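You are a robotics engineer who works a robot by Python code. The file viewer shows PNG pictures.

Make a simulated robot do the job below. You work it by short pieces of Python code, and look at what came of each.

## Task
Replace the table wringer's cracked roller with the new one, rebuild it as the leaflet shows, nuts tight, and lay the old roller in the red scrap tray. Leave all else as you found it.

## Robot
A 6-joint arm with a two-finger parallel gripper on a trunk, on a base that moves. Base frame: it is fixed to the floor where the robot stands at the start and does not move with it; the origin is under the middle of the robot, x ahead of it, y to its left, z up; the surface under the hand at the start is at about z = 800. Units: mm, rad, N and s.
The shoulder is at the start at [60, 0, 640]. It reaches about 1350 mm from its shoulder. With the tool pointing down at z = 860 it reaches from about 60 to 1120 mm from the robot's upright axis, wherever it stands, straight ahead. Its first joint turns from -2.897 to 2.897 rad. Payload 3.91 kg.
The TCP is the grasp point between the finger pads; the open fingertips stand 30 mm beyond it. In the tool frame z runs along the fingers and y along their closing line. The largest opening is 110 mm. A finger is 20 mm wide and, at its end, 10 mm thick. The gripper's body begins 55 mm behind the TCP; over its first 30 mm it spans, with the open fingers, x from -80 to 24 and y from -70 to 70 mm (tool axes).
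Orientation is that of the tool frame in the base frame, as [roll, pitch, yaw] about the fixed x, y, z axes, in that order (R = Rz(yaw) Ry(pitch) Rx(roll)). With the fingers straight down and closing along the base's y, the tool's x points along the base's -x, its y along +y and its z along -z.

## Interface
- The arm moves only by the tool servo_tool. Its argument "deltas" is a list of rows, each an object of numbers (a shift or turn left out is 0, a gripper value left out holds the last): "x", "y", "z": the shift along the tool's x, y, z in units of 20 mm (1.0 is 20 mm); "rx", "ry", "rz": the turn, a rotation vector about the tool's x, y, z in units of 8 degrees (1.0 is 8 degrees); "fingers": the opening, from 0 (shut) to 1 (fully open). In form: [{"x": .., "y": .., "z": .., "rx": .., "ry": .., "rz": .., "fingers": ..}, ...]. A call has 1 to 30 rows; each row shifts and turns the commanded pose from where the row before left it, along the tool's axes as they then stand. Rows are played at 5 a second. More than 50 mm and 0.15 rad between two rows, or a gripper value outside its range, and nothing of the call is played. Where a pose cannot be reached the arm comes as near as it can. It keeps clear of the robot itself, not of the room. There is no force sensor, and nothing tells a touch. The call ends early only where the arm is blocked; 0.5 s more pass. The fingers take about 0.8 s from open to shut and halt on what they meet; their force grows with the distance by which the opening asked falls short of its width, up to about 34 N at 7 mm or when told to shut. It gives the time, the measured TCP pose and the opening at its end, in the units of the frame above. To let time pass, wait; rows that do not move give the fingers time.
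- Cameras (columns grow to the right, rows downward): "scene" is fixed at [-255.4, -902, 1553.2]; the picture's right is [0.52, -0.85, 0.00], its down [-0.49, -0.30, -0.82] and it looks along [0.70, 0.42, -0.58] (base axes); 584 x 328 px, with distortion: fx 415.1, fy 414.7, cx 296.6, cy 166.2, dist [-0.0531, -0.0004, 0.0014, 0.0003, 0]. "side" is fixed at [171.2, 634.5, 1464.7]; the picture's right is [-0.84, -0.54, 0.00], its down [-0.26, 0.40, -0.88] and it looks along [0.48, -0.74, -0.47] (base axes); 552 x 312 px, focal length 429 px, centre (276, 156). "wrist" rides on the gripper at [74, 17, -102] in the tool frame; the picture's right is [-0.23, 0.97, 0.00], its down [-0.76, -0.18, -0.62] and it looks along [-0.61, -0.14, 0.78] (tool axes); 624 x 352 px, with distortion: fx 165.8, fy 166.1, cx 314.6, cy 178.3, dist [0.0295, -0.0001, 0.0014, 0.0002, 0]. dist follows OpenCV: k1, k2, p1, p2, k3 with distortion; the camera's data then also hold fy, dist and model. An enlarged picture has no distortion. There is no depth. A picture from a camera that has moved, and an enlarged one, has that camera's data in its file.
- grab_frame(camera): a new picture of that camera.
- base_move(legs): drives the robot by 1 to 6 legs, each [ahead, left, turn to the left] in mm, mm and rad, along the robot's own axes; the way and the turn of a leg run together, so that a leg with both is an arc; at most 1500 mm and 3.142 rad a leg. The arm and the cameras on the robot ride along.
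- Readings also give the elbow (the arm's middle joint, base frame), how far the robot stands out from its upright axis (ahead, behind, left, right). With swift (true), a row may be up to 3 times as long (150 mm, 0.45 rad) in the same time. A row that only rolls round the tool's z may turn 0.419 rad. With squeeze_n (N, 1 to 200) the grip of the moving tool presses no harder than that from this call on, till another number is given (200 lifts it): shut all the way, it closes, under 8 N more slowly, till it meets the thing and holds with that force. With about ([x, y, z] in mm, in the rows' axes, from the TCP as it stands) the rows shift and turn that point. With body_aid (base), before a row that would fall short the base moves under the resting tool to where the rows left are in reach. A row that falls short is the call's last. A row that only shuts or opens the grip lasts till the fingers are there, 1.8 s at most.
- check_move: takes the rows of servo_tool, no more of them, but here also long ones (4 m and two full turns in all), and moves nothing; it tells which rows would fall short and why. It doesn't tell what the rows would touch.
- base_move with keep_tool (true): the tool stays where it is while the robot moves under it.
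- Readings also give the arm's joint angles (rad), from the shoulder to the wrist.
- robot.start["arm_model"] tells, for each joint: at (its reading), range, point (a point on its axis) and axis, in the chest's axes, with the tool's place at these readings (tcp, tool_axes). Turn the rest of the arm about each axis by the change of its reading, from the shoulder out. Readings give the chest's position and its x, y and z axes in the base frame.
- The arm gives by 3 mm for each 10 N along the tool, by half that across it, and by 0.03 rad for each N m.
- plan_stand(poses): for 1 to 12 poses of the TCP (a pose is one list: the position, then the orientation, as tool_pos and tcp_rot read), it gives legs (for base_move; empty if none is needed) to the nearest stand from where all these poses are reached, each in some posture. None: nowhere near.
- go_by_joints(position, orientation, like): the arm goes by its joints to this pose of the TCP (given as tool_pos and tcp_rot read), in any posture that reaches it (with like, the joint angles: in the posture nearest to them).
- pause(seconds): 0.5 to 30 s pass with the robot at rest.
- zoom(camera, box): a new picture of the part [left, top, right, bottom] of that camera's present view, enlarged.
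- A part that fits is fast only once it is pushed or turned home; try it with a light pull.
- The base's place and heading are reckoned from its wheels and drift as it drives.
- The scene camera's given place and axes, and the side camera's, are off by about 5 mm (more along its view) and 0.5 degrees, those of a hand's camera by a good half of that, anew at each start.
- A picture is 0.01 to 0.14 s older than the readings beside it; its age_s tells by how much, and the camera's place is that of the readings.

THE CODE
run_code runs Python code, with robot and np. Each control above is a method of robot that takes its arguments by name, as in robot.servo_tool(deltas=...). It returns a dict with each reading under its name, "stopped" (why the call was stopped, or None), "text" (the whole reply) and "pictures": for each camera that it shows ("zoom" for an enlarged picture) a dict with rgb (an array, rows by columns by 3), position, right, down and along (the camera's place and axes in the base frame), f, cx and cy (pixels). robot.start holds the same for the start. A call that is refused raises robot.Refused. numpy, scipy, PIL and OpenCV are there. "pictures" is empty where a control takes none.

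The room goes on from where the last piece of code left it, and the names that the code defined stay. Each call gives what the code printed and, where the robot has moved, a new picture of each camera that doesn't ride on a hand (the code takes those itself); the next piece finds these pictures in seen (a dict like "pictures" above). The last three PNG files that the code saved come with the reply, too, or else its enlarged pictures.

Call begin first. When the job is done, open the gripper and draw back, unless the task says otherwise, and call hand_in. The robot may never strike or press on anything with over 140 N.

Request:
begin()

```text
The code runs in /workdir/runs/start0.
time_s: 0.0
tool_pos: [600.1, -15.6, 1131.0]
tcp_rot: [-3.142, 0.0, 3.141]
opening: 110.2
joint angles: [0.03, -0.082, 0.0, 1.548, 0.0, 1.674, -0.03]
elbow: [55.9, -1.9, 1236.1]
robot x, y, heading: [3.4, -1.3, -0.003]
stands out: [722.0, 305.0, 305.0, 305.0]
chest position: [61.8, 1.4, 638.8]
chest axes: [[1.0, 0.0, -0.0026], [0.0, 1.0, 0.0], [0.0026, 0.0, 1.0]]
at 0 s; pictures: scene, side
```

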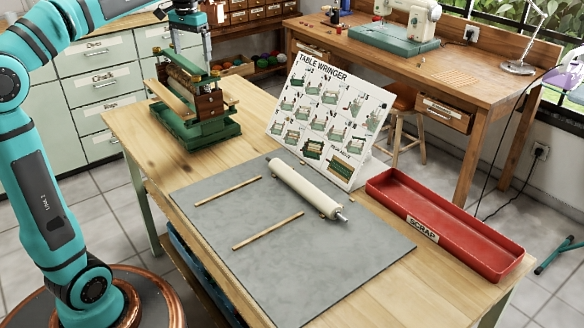

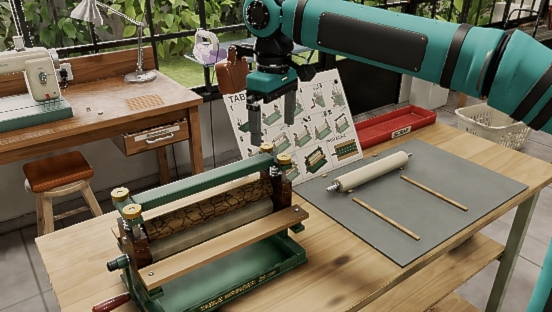

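```python
from PIL import Image
import cv2, json
print(robot.start.keys())
print(robot.start['arm_model'])
def save(p,name):
    Image.fromarray(p['rgb']).save(name)
z=robot.zoom(camera='scene',box=[260,45,400,195]); p=z['pictures']['zoom']; print(p['rgb'].shape); save(p,'a.png')
z=robot.zoom(camera='side',box=[80,130,320,312]); p=z['pictures']['zoom']; print(p['rgb'].shape); save(p,'b.png')
w=robot.grab_frame(camera='wrist'); save(w['pictures']['wrist'],'c.png'); print(w['text'])
```

```text
dict_keys(['stopped', 'text', 'time_s', 'tool_pos', 'tcp_rot', 'opening', 'joint angles', 'elbow', 'robot x, y, heading', 'stands out', 'chest position', 'chest axes', 'pictures', 'arm_model'])
{'at': [0.0295, -0.08168, 0.0, 1.54793, 0.0, 1.67377, -0.0295], 'range': [[-2.86234, 2.86234], [-1.46608, 2.05949], [0.0, 0.0], [0.03491, 2.56563], [-2.86234, 2.86234], [-2.00713, 2.00713], [-3.00197, 3.00197]], 'point': [[-1.3, 0.0, -149.3], [-1.7, 0.0, 0.7], [-16.6, 0.5, 177.9], [-5.5, 0.1, 595.3], [163.5, -4.9, 660.0], [533.3, -15.8, 699.8], [533.6, -15.8, 629.8]], 'axis': [[0.0026, 0.0, -1.0], [0.0296, 0.9996, 0.0], [0.0, 0.0, 0.0], [0.0296, 0.9996, 0.0], [0.9938, -0.0294, 0.107], [0.0295, 0.9996, 0.0001], [0.0042, -0.0001, -1.0]], 'slides': [False, False, False, False, False, False, False], 'tcp': [534.2, -15.8, 494.8], 'tool_axes': [[-1.0, 0.0001, -0.0042], [0.0001, 1.0, -0.0001], [0.0042, -0.0001, -1.0]]}
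(327, 584, 3)
(312, 552, 3)
taken
at 0 s; pictures: a.png, b.png, c.png
```

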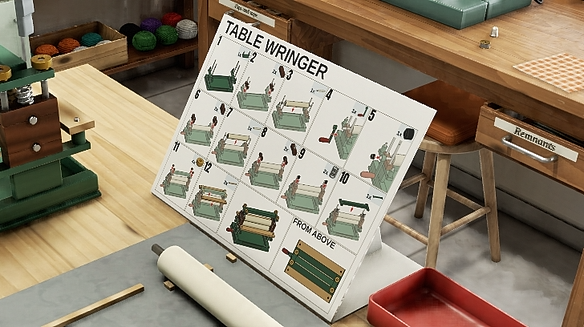

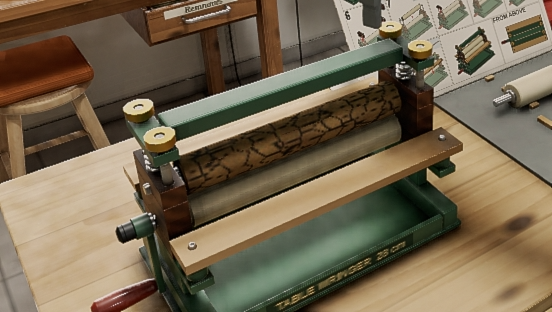

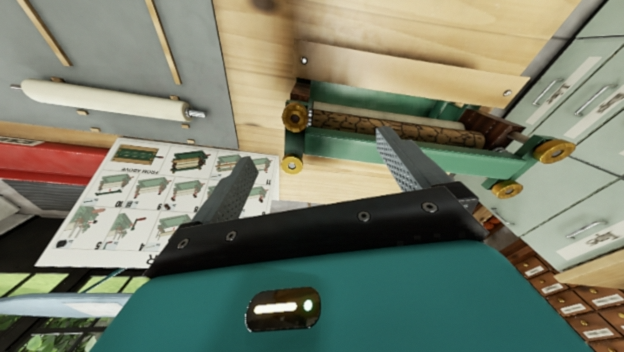

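```python
def zm(cam,box,name=None,scale=1):
    z=robot.zoom(camera=cam,box=[int(b) for b in box]); p=z['pictures']['zoom']
    if name:
        im=Image.fromarray(p['rgb'])
        if scale!=1: im=im.resize((int(im.width*scale),int(im.height*scale)),Image.LANCZOS)
        im.save(name)
    return p
p=zm('scene',[268,55,358,110],'a.png',2)
print({k:v for k,v in p.items() if k!='rgb'})
p=zm('scene',[305,85,400,145],'b.png',2)
p=zm('scene',[262,100,362,160],'c.png',2)
```

```text
{'position': array([-255.4, -902. , 1553.2]), 'right': array([ 0.5194, -0.8545,  0.    ]), 'down': array([-0.492 , -0.299 , -0.8177]), 'along': array([ 0.6987,  0.4247, -0.5757]), 'f': 2442.9, 'cx': 194.8, 'cy': 659.0, 'age_s': 0.044}
at 0 s; pictures: a.png, b.png, c.png
```

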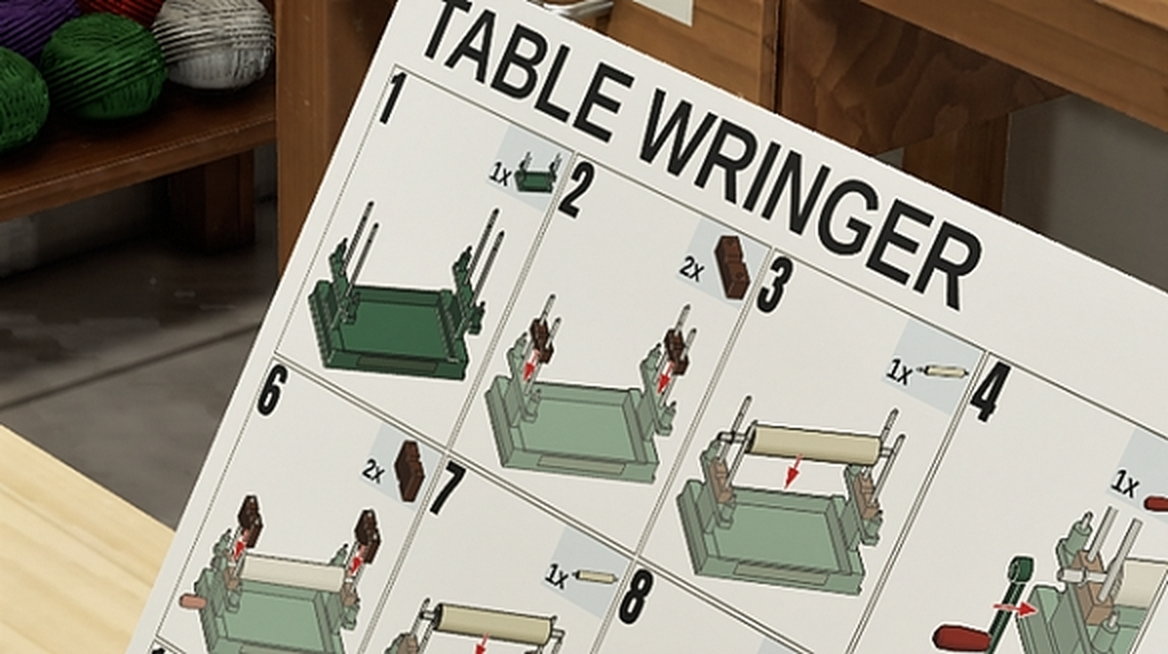

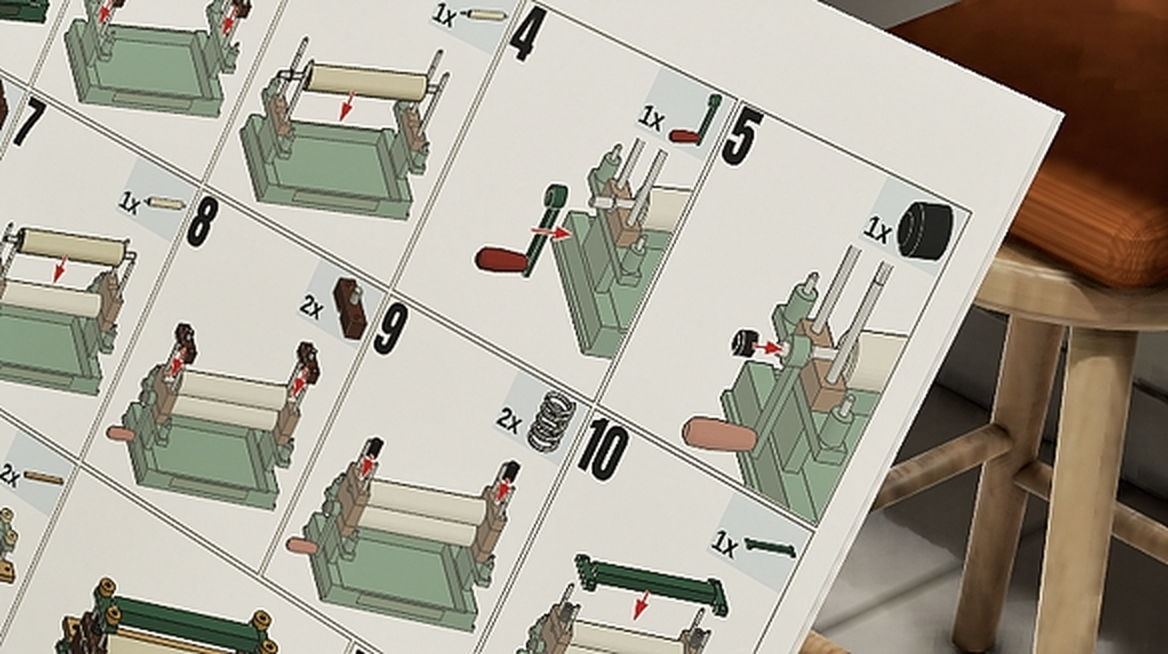

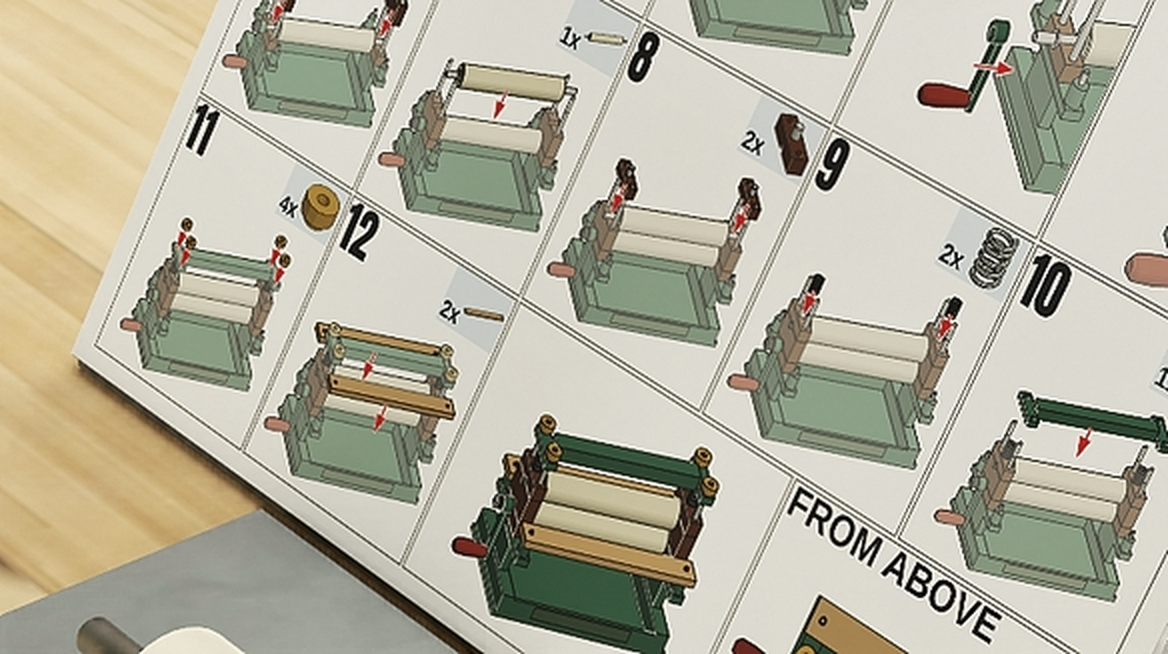

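```python
p=zm('scene',[290,130,390,195],'a.png',2)
p=zm('side',[95,175,187,250],'b.png',2)
p=zm('side',[230,135,322,215],'c.png',2)
```

```text
at 0 s; pictures: a.png, b.png, c.png
```

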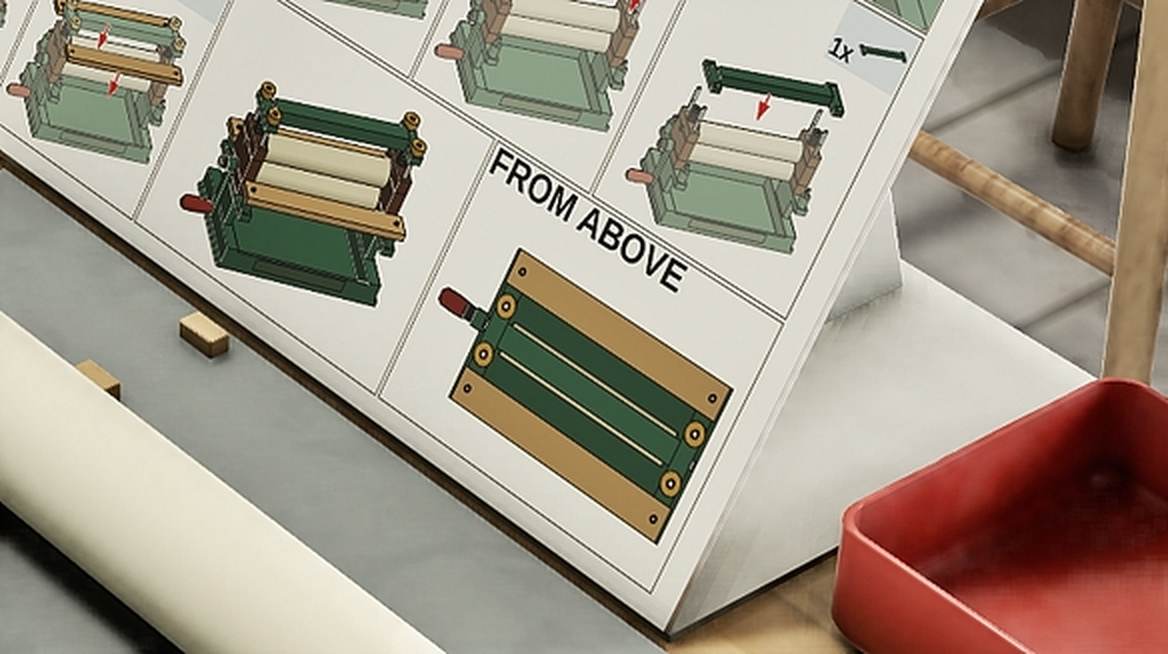

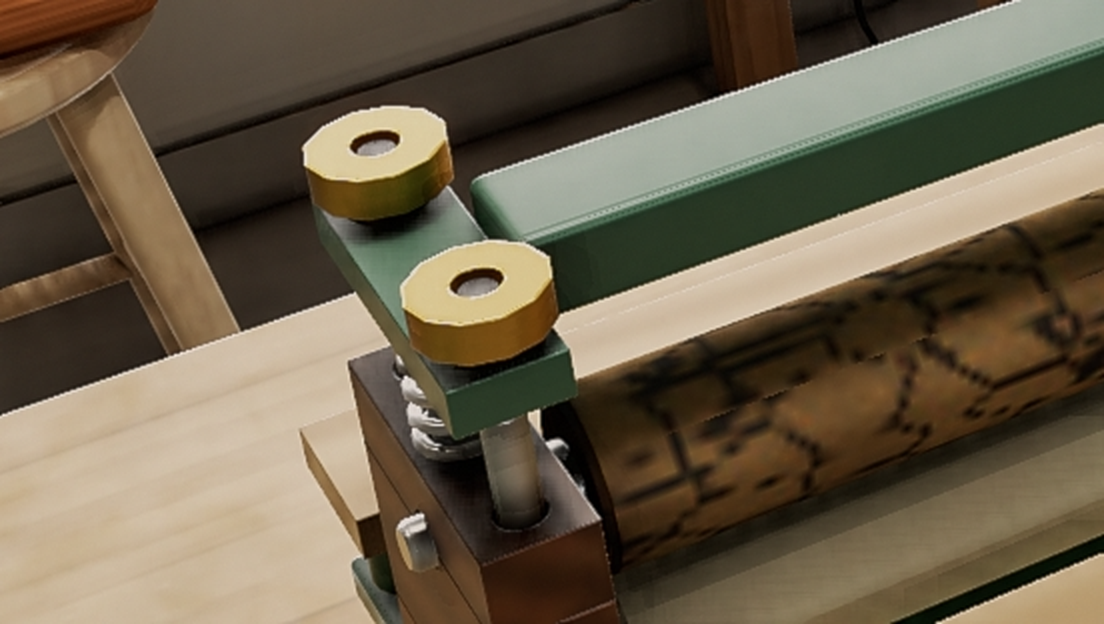

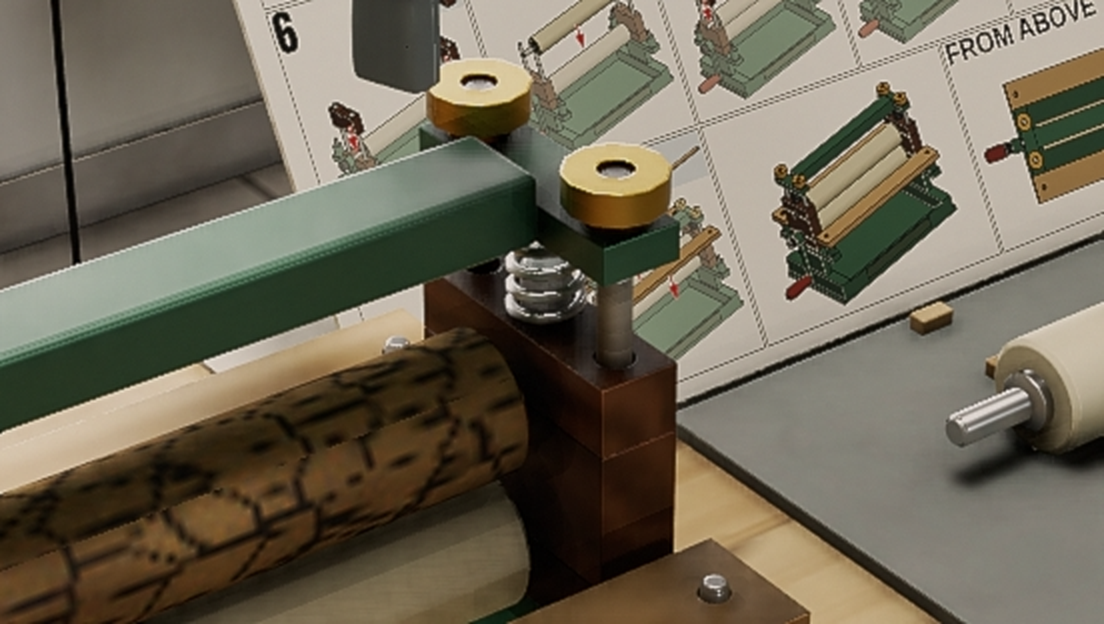

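```python
p=zm('scene',[140,30,250,155],'a.png',2)
p=zm('scene',[160,40,240,125],'b.png',2)
p=zm('scene',[180,140,380,260],'c.png',2)
```

```text
at 0 s; pictures: a.png, b.png, c.png
```

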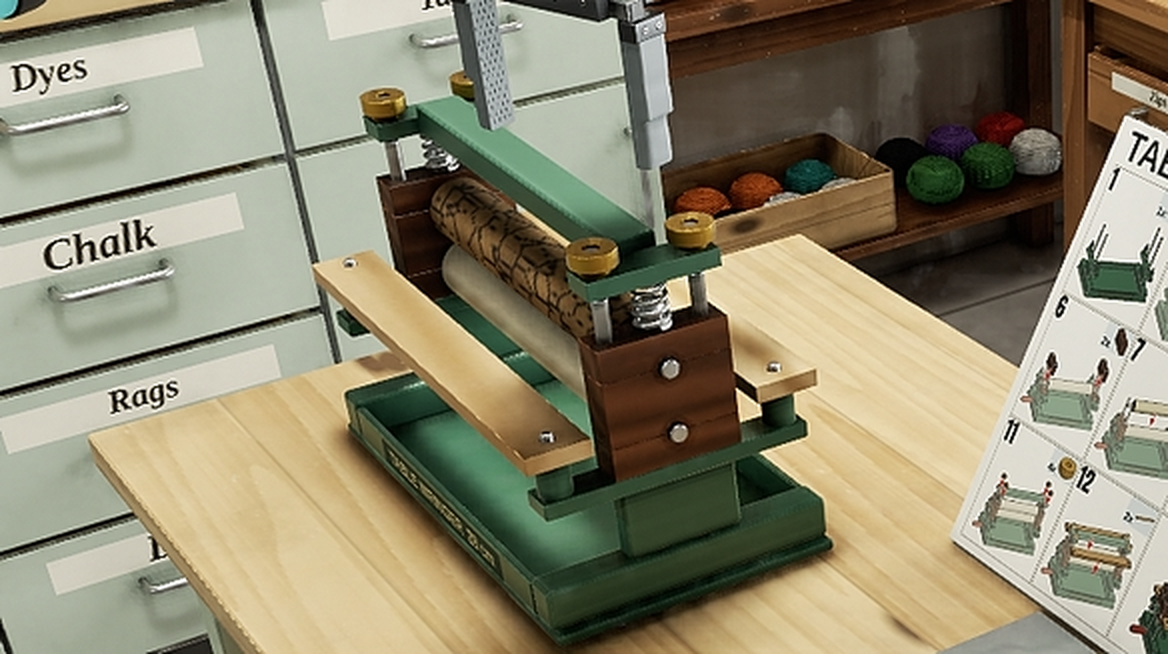

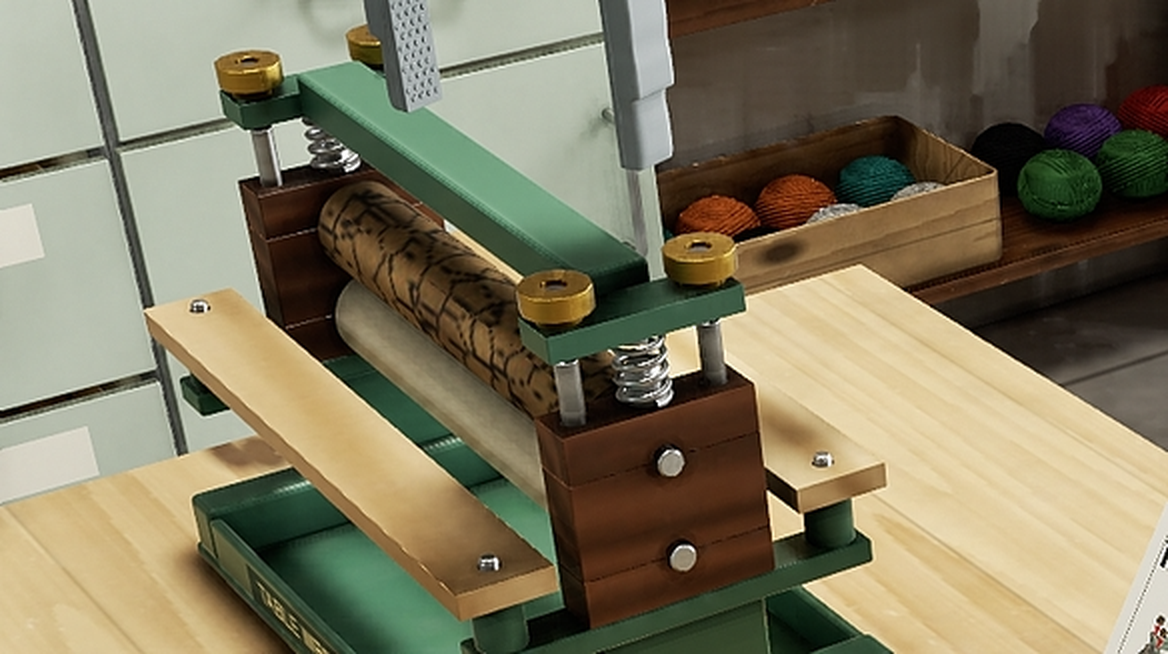

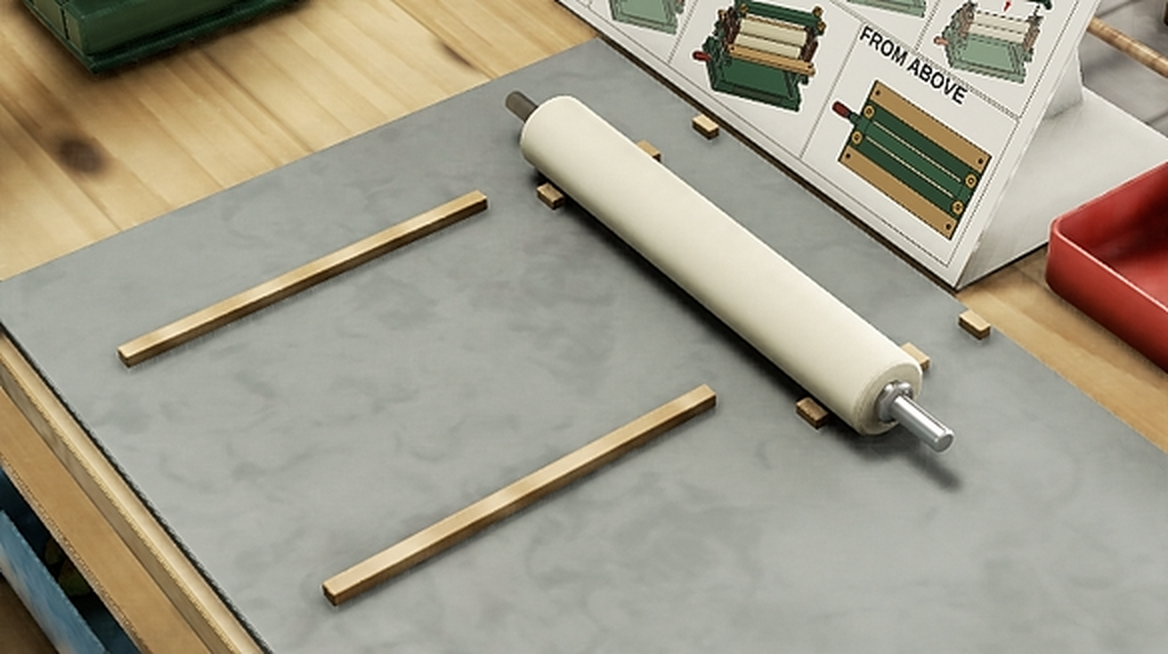

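```python
import time, pickle
from scipy.spatial.transform import Rotation as Rot
from scipy.optimize import least_squares
np.set_printoptions(precision=2,suppress=True,linewidth=150)
def ray(p,u,v,scale=1):
    u=(u+0.5)/scale-0.5; v=(v+0.5)/scale-0.5
    if 'dist' in p and p['dist'] is not None:
        K=np.array([[p['f'],0,p['cx']],[0,p.get('fy',p['f']),p['cy']],[0,0,1.]])
        x,y=cv2.undistortPoints(np.array([[[u,v]]],float),K,np.array(p['dist'],float))[0,0]
    else:
        x=(u-p['cx'])/p['f']; y=(v-p['cy'])/p['f']
    d=x*np.array(p['right'])+y*np.array(p['down'])+np.array(p['along'])
    return np.array(p['position'],float),d/np.linalg.norm(d)
def tri(rays):
    A=np.zeros((3,3));b=np.zeros(3)
    for o,d in rays:
        M=np.eye(3)-np.outer(d,d);A+=M;b+=M@o
    X=np.linalg.solve(A,b)
    return X,[float(np.linalg.norm(np.cross(X-o,d)).round(2)) for o,d in rays]
def onz(r,z):
    o,d=r; return o+d*(z-o[2])/d[2]
def proj(p,X):
    X=np.atleast_2d(X)-np.array(p['position'])
    x=X@p['right'];y=X@p['down'];z=X@p['along']
    x=x/z;y=y/z
    if 'dist' in p and p['dist'] is not None:
        k1,k2,p1,p2,k3=p['dist'];r2=x*x+y*y;k=1+k1*r2+k2*r2*r2+k3*r2**3
        x,y=x*k+2*p1*x*y+p2*(r2+2*x*x),y*k+p1*(r2+2*y*y)+2*p2*x*y
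    return np.stack([x*p['f']+p['cx'],y*p.get('fy',p['f'])+p['cy']],1)
sB=zm('scene',[160,40,240,125]); dL=zm('side',[95,175,187,250]); dR=zm('side',[230,135,322,215]); sM=zm('scene',[180,140,380,260])
print('nut near-left',tri([ray(sB,248,58,2),ray(dL,478,282,2)]))
print('nut near-right',tri([ray(sB,556,282,2),ray(dR,617,166,2)]))
print('nut far-right',tri([ray(sB,700,243,2),ray(dR,479,80,2)]))
sc=robot.start['pictures']['scene']; sd=robot.start['pictures']['side']
print({k:v for k,v in sc.items() if k!='rgb'})
print({k:v for k,v in w['pictures']['wrist'].items() if k!='rgb'})
for n,(u,v) in dict(matA=(169,194),matB=(283,147),matC=(416,246),trayA=(366,190),trayB=(393,177),trayC=(523,260),trayD=(496,283),tblA=(101,114),tblB=(236,74),tblC=(537,260),leafA=(266,133),leafB=(349,193)).items():
    print(n,onz(ray(sc,u,v),800))
for n,(u,v) in dict(r1a=(125,360),r1b=(485,205),r2a=(332,598),r2b=(715,402)).items():
    print(n,onz(ray(sM,u,v,2),803))
print('shaft tips',onz(ray(sM,515,100,2),828),onz(ray(sM,943,441,2),828))
```

```text
nut near-left (array([ 703.55,  267.  , 1053.58]), [9.55, 9.55])
nut near-right (array([ 586.83,  -30.6 , 1052.44]), [7.76, 7.76])
nut far-right (array([ 646.74,  -53.88, 1052.25]), [8.2, 8.2])
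{'position': array([-255.4, -902. , 1553.2]), 'right': array([ 0.52, -0.85,  0.  ]), 'down': array([-0.49, -0.3 , -0.82]), 'along': array([ 0.7 ,  0.42, -0.58]), 'f': 415.1, 'cx': 296.6, 'cy': 166.2, 'fy': 414.7, 'dist': array([-0.05, -0.  ,  0.  ,  0.  ,  0.  ]), 'model': 'radial', 'age_s': 0.044}
{'position': array([ 526. ,    1.8, 1233.4]), 'right': array([ 0.23,  0.97, -0.  ]), 'down': array([ 0.76, -0.18,  0.62]), 'along': array([ 0.61, -0.14, -0.78]), 'f': 165.8, 'cx': 314.6, 'cy': 178.3, 'fy': 166.1, 'dist': array([ 0.03, -0.  ,  0.  ,  0.  ,  0.  ]), 'model': 'radial', 'age_s': 0.029}
matA [ 347.79 -103.42  800.  ]
matB [ 731.17 -248.61  800.  ]
matC [ 518.32 -779.13  800.  ]
trayA [ 660.79 -582.08  800.  ]
trayB [ 762.55 -627.02  800.  ]
trayC [  606.71 -1019.04   800.  ]
trayD [ 499.88 -974.38  800.  ]
tblA [565.63 491.08 800.  ]
tblB [1148.38  280.21  800.  ]
tblC [  624.33 -1049.14   800.  ]
leafA [ 777.79 -146.51  800.  ]
leafB [ 622.36 -545.61  800.  ]
r1a [ 345.46 -208.39  803.  ]
r1b [ 548.99 -288.79  803.  ]
r2a [ 270.95 -401.13  803.  ]
r2b [ 474.15 -481.69  803.  ]
shaft tips [ 613.97 -265.47  828.  ] [ 482.02 -601.52  828.  ]
at 0 s; pictures: 015_zoom.png, 016_zoom.png, 017_zoom.png
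```

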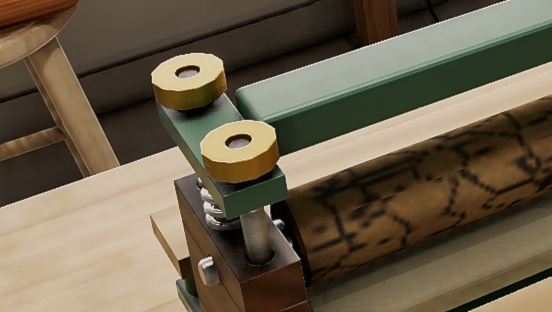

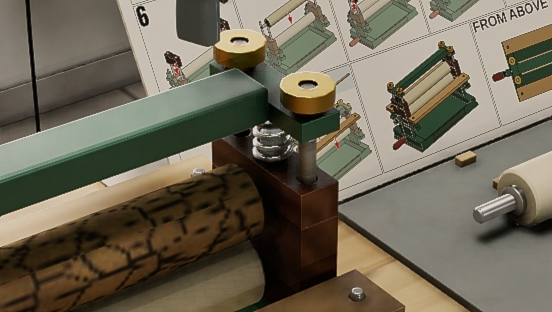

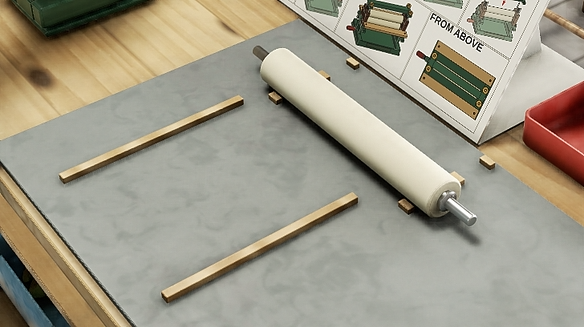

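```python
R0=np.diag([-1.,1,-1])
def Rz(a): return Rot.from_euler('z',a,degrees=True).as_matrix()
def Ryaw(a): return Rz(a)@R0
class S: pass
st=S(); st.last=robot.start; st.log=[]
def pose(r=None):
    r=r or st.last
    return np.array(r['tool_pos'],float),Rot.from_euler('xyz',r['tcp_rot']).as_matrix()
st.p,st.R=pose()
def yawof(R): 
    M=R@R0; return np.degrees(np.arctan2(M[1,0],M[0,0]))
def show(r=None):
    r=r or st.last; p,R=pose(r)
    print('t',r['time_s'],'p',p,'yaw %.2f'%yawof(R),'zaxis',(R[:,2]*1000).round(0),'open',r['opening'],'j',np.array(r['joint angles']),'stop',r['stopped'])
def mkrows(p0,R0_,p1,R1,step=30,astep=0.12,rv=None):
    if rv is None: rv=Rot.from_matrix(R0_.T@R1).as_rotvec()
    n=int(max(1,np.ceil(np.linalg.norm(p1-p0)/step-1e-9),np.ceil(np.linalg.norm(rv)/astep-1e-9)))
    rows=[];R=R0_.copy()
    for i in range(n):
        d=R.T@((p1-p0)/n)/20; r=np.degrees(rv/n)/8
        rows.append(dict(x=float(d[0]),y=float(d[1]),z=float(d[2]),rx=float(r[0]),ry=float(r[1]),rz=float(r[2])))
        R=R@Rot.from_rotvec(rv/n).as_matrix()
    return rows
def play(rows,**kw):
    for i in range(0,len(rows),30):
        r=robot.servo_tool(deltas=rows[i:i+30],**kw); st.last=r
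        if r['stopped']: 
            print('STOPPED',r['stopped'],r['text']); return r
    return r
r=play([dict(z=-1.5),dict(z=-1.5)]); print(r['text']); print(r.keys()); show()
for i in range(3):
    r=play([dict(z=0)]); show()
```

```text
time_s: 1.7
tool_pos: [599.1, -14.8, 1191.6]
tcp_rot: [-3.142, 0.0, 3.141]
opening: 110.2
joint angles: [0.03, -0.059, 0.0, 1.41, 0.0, 1.789, -0.03]
elbow: [70.1, -1.4, 1236.0]
joints allow a turn about the tool's z of: [2.793, -2.793]
robot x, y, heading: [3.4, -1.3, -0.003]
stands out: [721.0, 305.0, 305.0, 305.0]
chest position: [61.8, 1.4, 638.8]
chest axes: [[1.0, 0.0, -0.0026], [0.0, 1.0, 0.0001], [0.0026, -0.0001, 1.0]]
dict_keys(['stopped', 'text', 'time_s', 'tool_pos', 'tcp_rot', 'opening', 'joint angles', 'elbow', "joints allow a turn about the tool's z of", 'robot x, y, heading', 'stands out', 'chest position', 'chest axes', 'pictures'])
t 1.7 p [ 599.1  -14.8 1191.6] yaw -0.03 zaxis [    0.     0. -1000.] open 110.2 j [ 0.03 -0.06  0.    1.41  0.    1.79 -0.03] stop None
t 2.0 p [ 599.1  -14.8 1191.6] yaw -0.03 zaxis [    0.     0. -1000.] open 110.2 j [ 0.03 -0.06  0.    1.41  0.    1.79 -0.03] stop None
t 2.3 p [ 599.1  -14.8 1191.6] yaw -0.03 zaxis [    0.     0. -1000.] open 110.2 j [ 0.03 -0.06  0.    1.41  0.    1.79 -0.03] stop None
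t 2.6 p [ 599.1  -14.8 1191.6] yaw -0.03 zaxis [    0.     0. -1000.] open 110.2 j [ 0.03 -0.06  0.    1.41  0.    1.79 -0.03] stop None
at 3 s; pictures: scene, side
```

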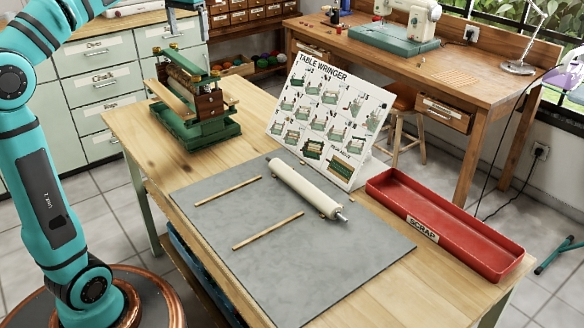

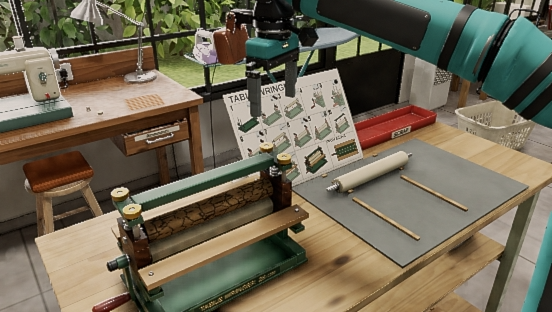

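```python
t0=time.time()
w=robot.grab_frame(camera='wrist'); save(w['pictures']['wrist'],'a.png'); print(time.time()-t0)
t0=time.time()
p=zm('wrist',[250,90,354,149],'b.png',2); print(time.time()-t0, {k:v for k,v in p.items() if k!='rgb'})
ref=p
def shift(a,b):
    A=cv2.cvtColor(a['rgb'],cv2.COLOR_RGB2GRAY).astype(np.float32);B=cv2.cvtColor(b['rgb'],cv2.COLOR_RGB2GRAY).astype(np.float32)
    return cv2.phaseCorrelate(A,B,cv2.createHanningWindow(A.shape[::-1],cv2.CV_32F))
for d in [dict(z=-1),dict(x=1),dict(y=1),dict(x=-1),dict(y=-1),dict(z=-1),dict(rz=1),dict(rz=-1)]:
    play([d]); a=st.last['tool_pos']
    play([{k:-v for k,v in d.items()}]); 
    q=zm('wrist',[250,90,354,149])
    print(d,a,st.last['tool_pos'],st.last['tcp_rot'],q['position'],np.round(shift(ref,q)[0],2))
```

```text
1.3470778465270996
1.2304716110229492 {'position': array([ 525.3,    2.2, 1293.7]), 'right': array([ 0.23,  0.97, -0.  ]), 'down': array([ 0.76, -0.18,  0.62]), 'along': array([ 0.6 , -0.14, -0.78]), 'f': 992.8, 'cx': 386.8, 'cy': 524.5, 'age_s': 0.031}
{'z': -1} [597.9, -15.8, 1210.5] [597.8, -15.3, 1191.1] [-3.142, 0.0, 3.141] [ 524.7    1.6 1293.8] [3.56 3.42]
{'x': 1} [577.9, -16.9, 1190.6] [597.4, -16.8, 1191.6] [-3.142, 0.0, 3.141] [ 524.7    1.8 1294.8] [5.14 3.36]
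{'y': 1} [598.3, 3.2, 1191.6] [597.9, -16.8, 1191.3] [3.14, 0.0, 3.141] [ 524.8    0.2 1293.2] [4.07 1.44]
{'x': -1} [618.7, -15.9, 1190.0] [598.8, -16.5, 1190.1] [-3.142, 0.0, 3.141] [ 526.1    1.  1293.6] [ 1.58 -2.44]
{'y': -1} [598.4, -36.1, 1191.7] [598.9, -17.3, 1191.0] [-3.14, 0.0, 3.141] [ 525.6    1.3 1294.3] [ 4.56 -2.56]
{'z': -1} [596.6, -15.3, 1212.3] [597.7, -15.5, 1191.2] [-3.142, 0.0, 3.141] [ 524.4    1.5 1293.8] [1.03 1.81]
{'rz': 1} [599.3, -16.3, 1191.2] [599.2, -15.9, 1191.0] [3.141, -0.002, 3.137] [ 525.6    1.5 1294.3] [2.67 3.01]
{'rz': -1} [597.7, -14.8, 1191.3] [598.7, -16.7, 1191.6] [3.141, -0.006, -3.141] [ 526.2    0.7 1294.8] [3.44 0.68]
at 15 s; pictures: scene, side, a.png, b.png
```

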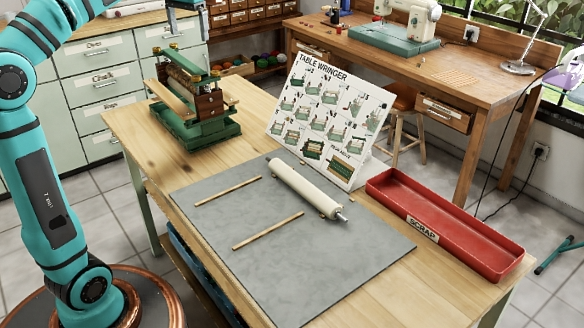

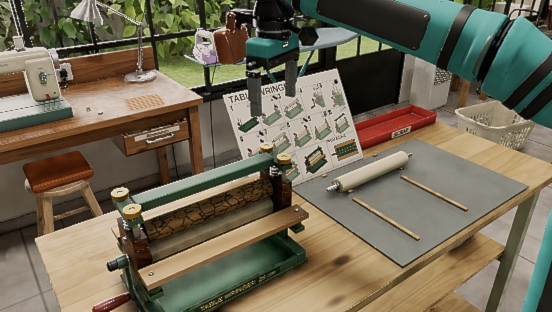

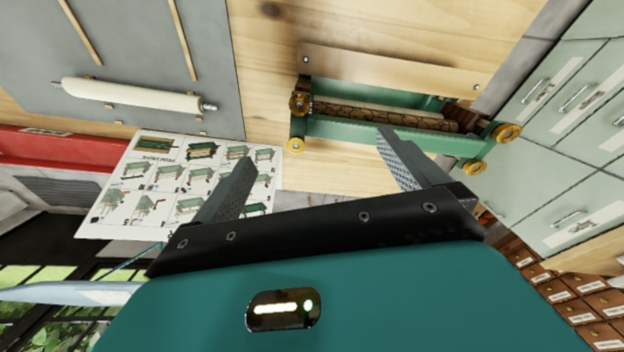

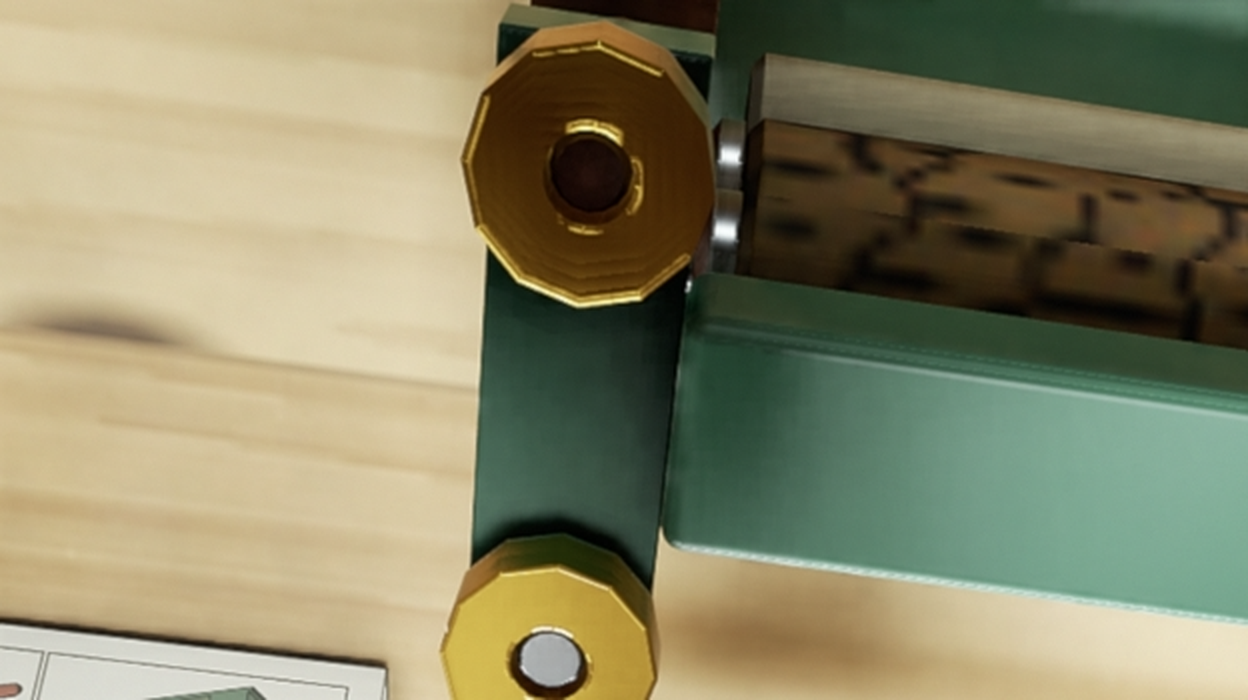

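```python
st.p=np.array([598.4,-16.2,1191.2]); st.R=Ryaw(0); st.yaw=0.
st.res=[]
def rec():
    p,R=pose(); st.res.append(np.r_[p-st.p,Rot.from_matrix(R@st.R.T).as_rotvec()*1000])
def goto(p=None,yaw=None,R=None,step=30,astep=0.12,quiet=False,**kw):
    p=st.p.copy() if p is None else np.array(p,float)
    rv=None
    if R is None:
        if yaw is None: R=st.R.copy()
        else:
            R=Ryaw(yaw)
            if abs(st.R[2,2]+1)<1e-6: rv=np.array([0,0,-np.radians(yaw-st.yaw)])
    rows=mkrows(st.p,st.R,p,R,step,astep,rv)
    r=play(rows,**kw)
    if r['stopped']:
        st.p,st.R=pose(); st.yaw=yawof(st.R); show(); raise RuntimeError('stopped')
    st.p=p; st.R=R
    y=yawof(R); st.yaw=yaw if yaw is not None else y+360*np.round((st.yaw-y)/360)
    rec()
    if not quiet: print('cmd',st.p,'yaw %.1f'%st.yaw,'err',st.res[-1],'open',r['opening'],'j6',r['joint angles'][-1])
    return r
def mosaic(cam='wrist',box=(0,0,624,220),mag=3,name=None):
    W,H={'wrist':(624,352),'scene':(584,328),'side':(552,312)}[cam]
    tw,th=W/mag,H/mag
    def starts(a,b,t):
        if b-a<=t: return [(a+b-t)/2]
        n=int(np.ceil((b-a-t)/(t*0.93)))+1; return np.linspace(a,b-t,n)
    tiles=[]
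    for y in starts(box[1],box[3],th):
        for x in starts(box[0],box[2],tw):
            x=min(max(x,0),W-tw);y=min(max(y,0),H-th)
            tiles.append(zm(cam,[round(x),round(y),round(x+tw),round(y+th)]))
    f=np.median([t['f'] for t in tiles])
    x0=min((-0.5-t['cx'])/t['f'] for t in tiles)*f; x1=max((W-.5-t['cx'])/t['f'] for t in tiles)*f
    y0=min((-0.5-t['cy'])/t['f'] for t in tiles)*f; y1=max((H-.5-t['cy'])/t['f'] for t in tiles)*f
    cx,cy=-x0-0.5,-y0-0.5; w_,h_=int(x1-x0),int(y1-y0)
    acc=np.zeros((h_,w_,3),np.float32);wt=np.zeros((h_,w_),np.float32)
    wy=np.minimum(np.arange(H)+1,H-np.arange(H));wx=np.minimum(np.arange(W)+1,W-np.arange(W))
    wm=np.minimum(np.minimum(wy[:,None],wx[None]),12).astype(np.float32)**2
    for t in tiles:
        s=f/t['f'];M=np.array([[s,0,cx-s*t['cx']],[0,s,cy-s*t['cy']]])
        im=cv2.warpAffine(t['rgb'].astype(np.float32),M,(w_,h_),flags=cv2.INTER_CUBIC,borderMode=cv2.BORDER_REPLICATE)
        m=cv2.warpAffine(wm,M,(w_,h_)); acc+=im*m[...,None];wt+=m
    rgb=np.clip(acc/np.maximum(wt,1e-6)[...,None],0,255).astype(np.uint8)
    p=dict(rgb=rgb,f=f,cx=cx,cy=cy,cam=cam,tool=pose(),cmd=(st.p.copy(),st.R.copy()),opening=st.last['opening'])
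    for k in ['position','right','down','along']: p[k]=np.mean([t[k] for t in tiles],0)
    p['poss']=np.array([t['position'] for t in tiles])
    if name: save(p,name)
    return p
YW=-21.4
goto([640,110,1200],YW)
t0=time.time();m=mosaic(name='a.png');print(time.time()-t0,m['rgb'].shape,m['f'],m['poss'])
cal=[m]
```

```text
cmd [ 640.  110. 1200.] yaw -21.4 err [-0.2   0.5   0.7  -5.21  2.03  4.91] open 110.2 j6 0.557
8.727725744247437 (655, 1810, 3) 505.1 [[ 578.3  154.8 1302.1]
 [ 578.3  154.8 1302.1]
 [ 578.3  154.8 1302.1]
 [ 578.3  154.8 1302.1]
 [ 578.3  154.8 1302.1]
 [ 578.3  154.8 1302.1]
 [ 578.3  154.8 1302.1]
 [ 578.3  154.8 1302.1]]
at 16 s; pictures: scene, side, a.png
```

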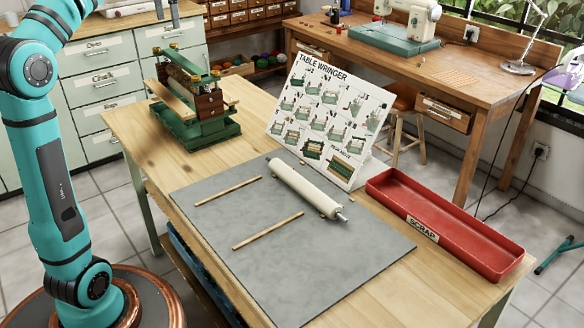

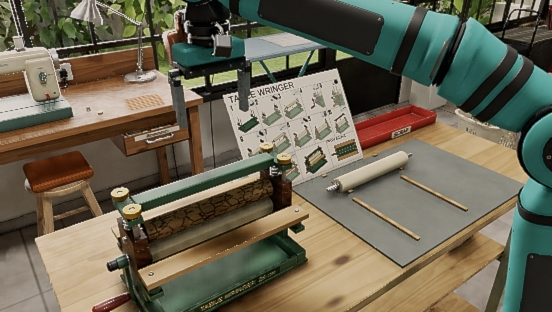

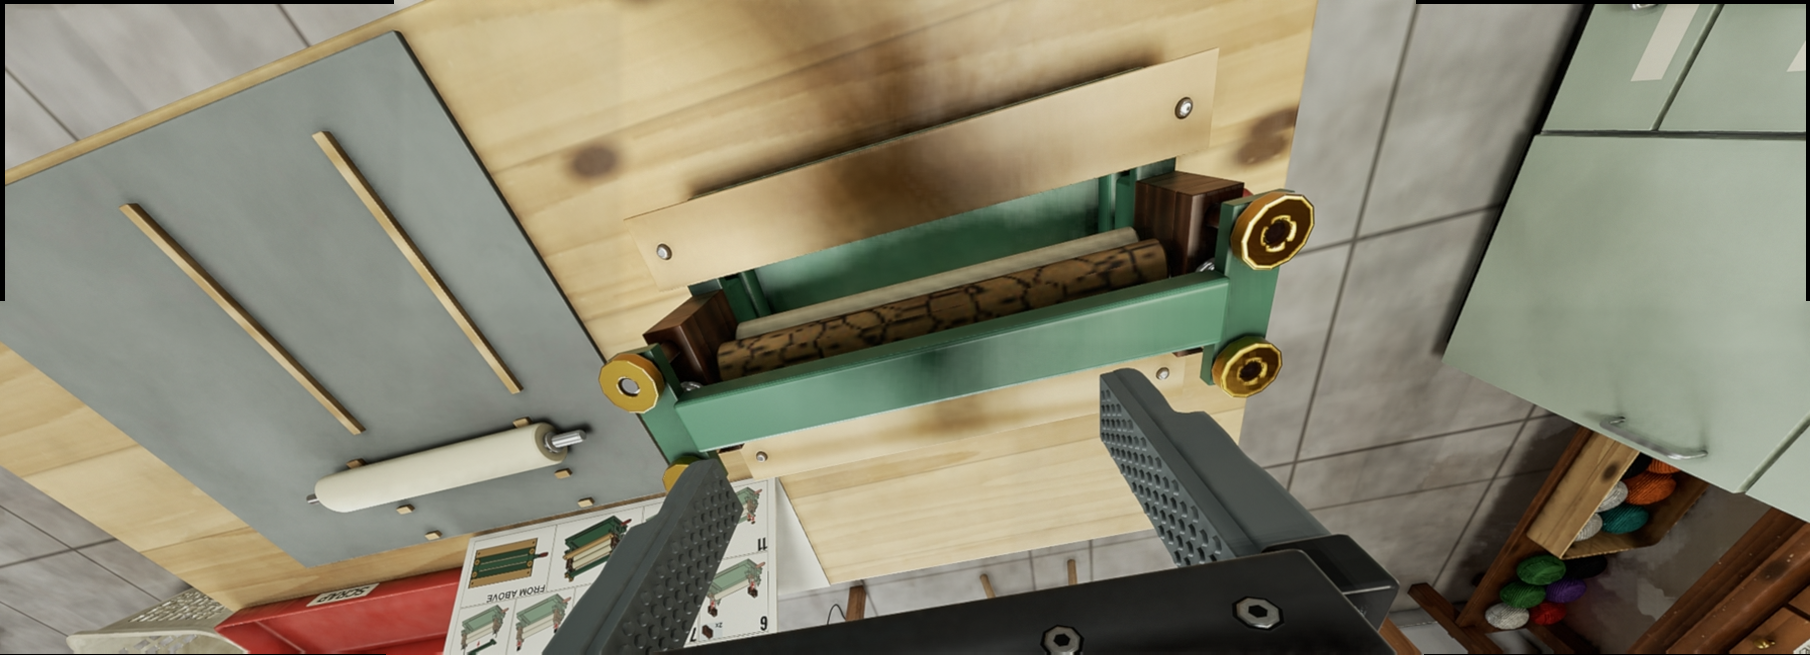

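```python
for p,y in [([610,-40,1150],YW),([610,-40,1150],YW-45),([610,-40,1150],YW-90),([610,-40,1150],YW-135),([640,110,1170],YW-90),([720,250,1150],YW-90),([720,250,1150],YW-45),([720,250,1150],YW)]:
    goto(p,y); cal.append(mosaic())
save(cal[1],'a.png');save(cal[3],'b.png');save(cal[6],'c.png')
```

```text
cmd [ 610.  -40. 1150.] yaw -21.4 err [ 0.1   0.1   1.    1.28  4.87 -2.09] open 110.2 j6 0.302
cmd [ 610.  -40. 1150.] yaw -66.4 err [-0.3   0.1   0.6   3.55  4.38 -0.69] open 110.2 j6 1.087
cmd [ 610.  -40. 1150.] yaw -111.4 err [ 0.2   0.4  -0.3  -0.91  3.14 -1.3 ] open 110.2 j6 1.873
cmd [ 610.  -40. 1150.] yaw -156.4 err [ 0.9   0.8   0.1   2.1   4.18 -2.9 ] open 110.2 j6 2.66
cmd [ 640.  110. 1170.] yaw -111.4 err [ 0.9  -0.5   1.2   0.95  2.41 -0.3 ] open 110.2 j6 2.131
cmd [ 720.  250. 1150.] yaw -111.4 err [-0.5   0.8   3.1   2.44  0.75 -0.29] open 110.2 j6 2.309
cmd [ 720.  250. 1150.] yaw -66.4 err [ 2.1   0.6   2.7  -3.16  4.72  2.3 ] open 110.2 j6 1.52
cmd [ 720.  250. 1150.] yaw -21.4 err [ 1.4   0.9   1.8  -1.11 -1.71 -0.09] open 110.2 j6 0.738
at 32 s; pictures: scene, side, a.png, b.png, c.png
```

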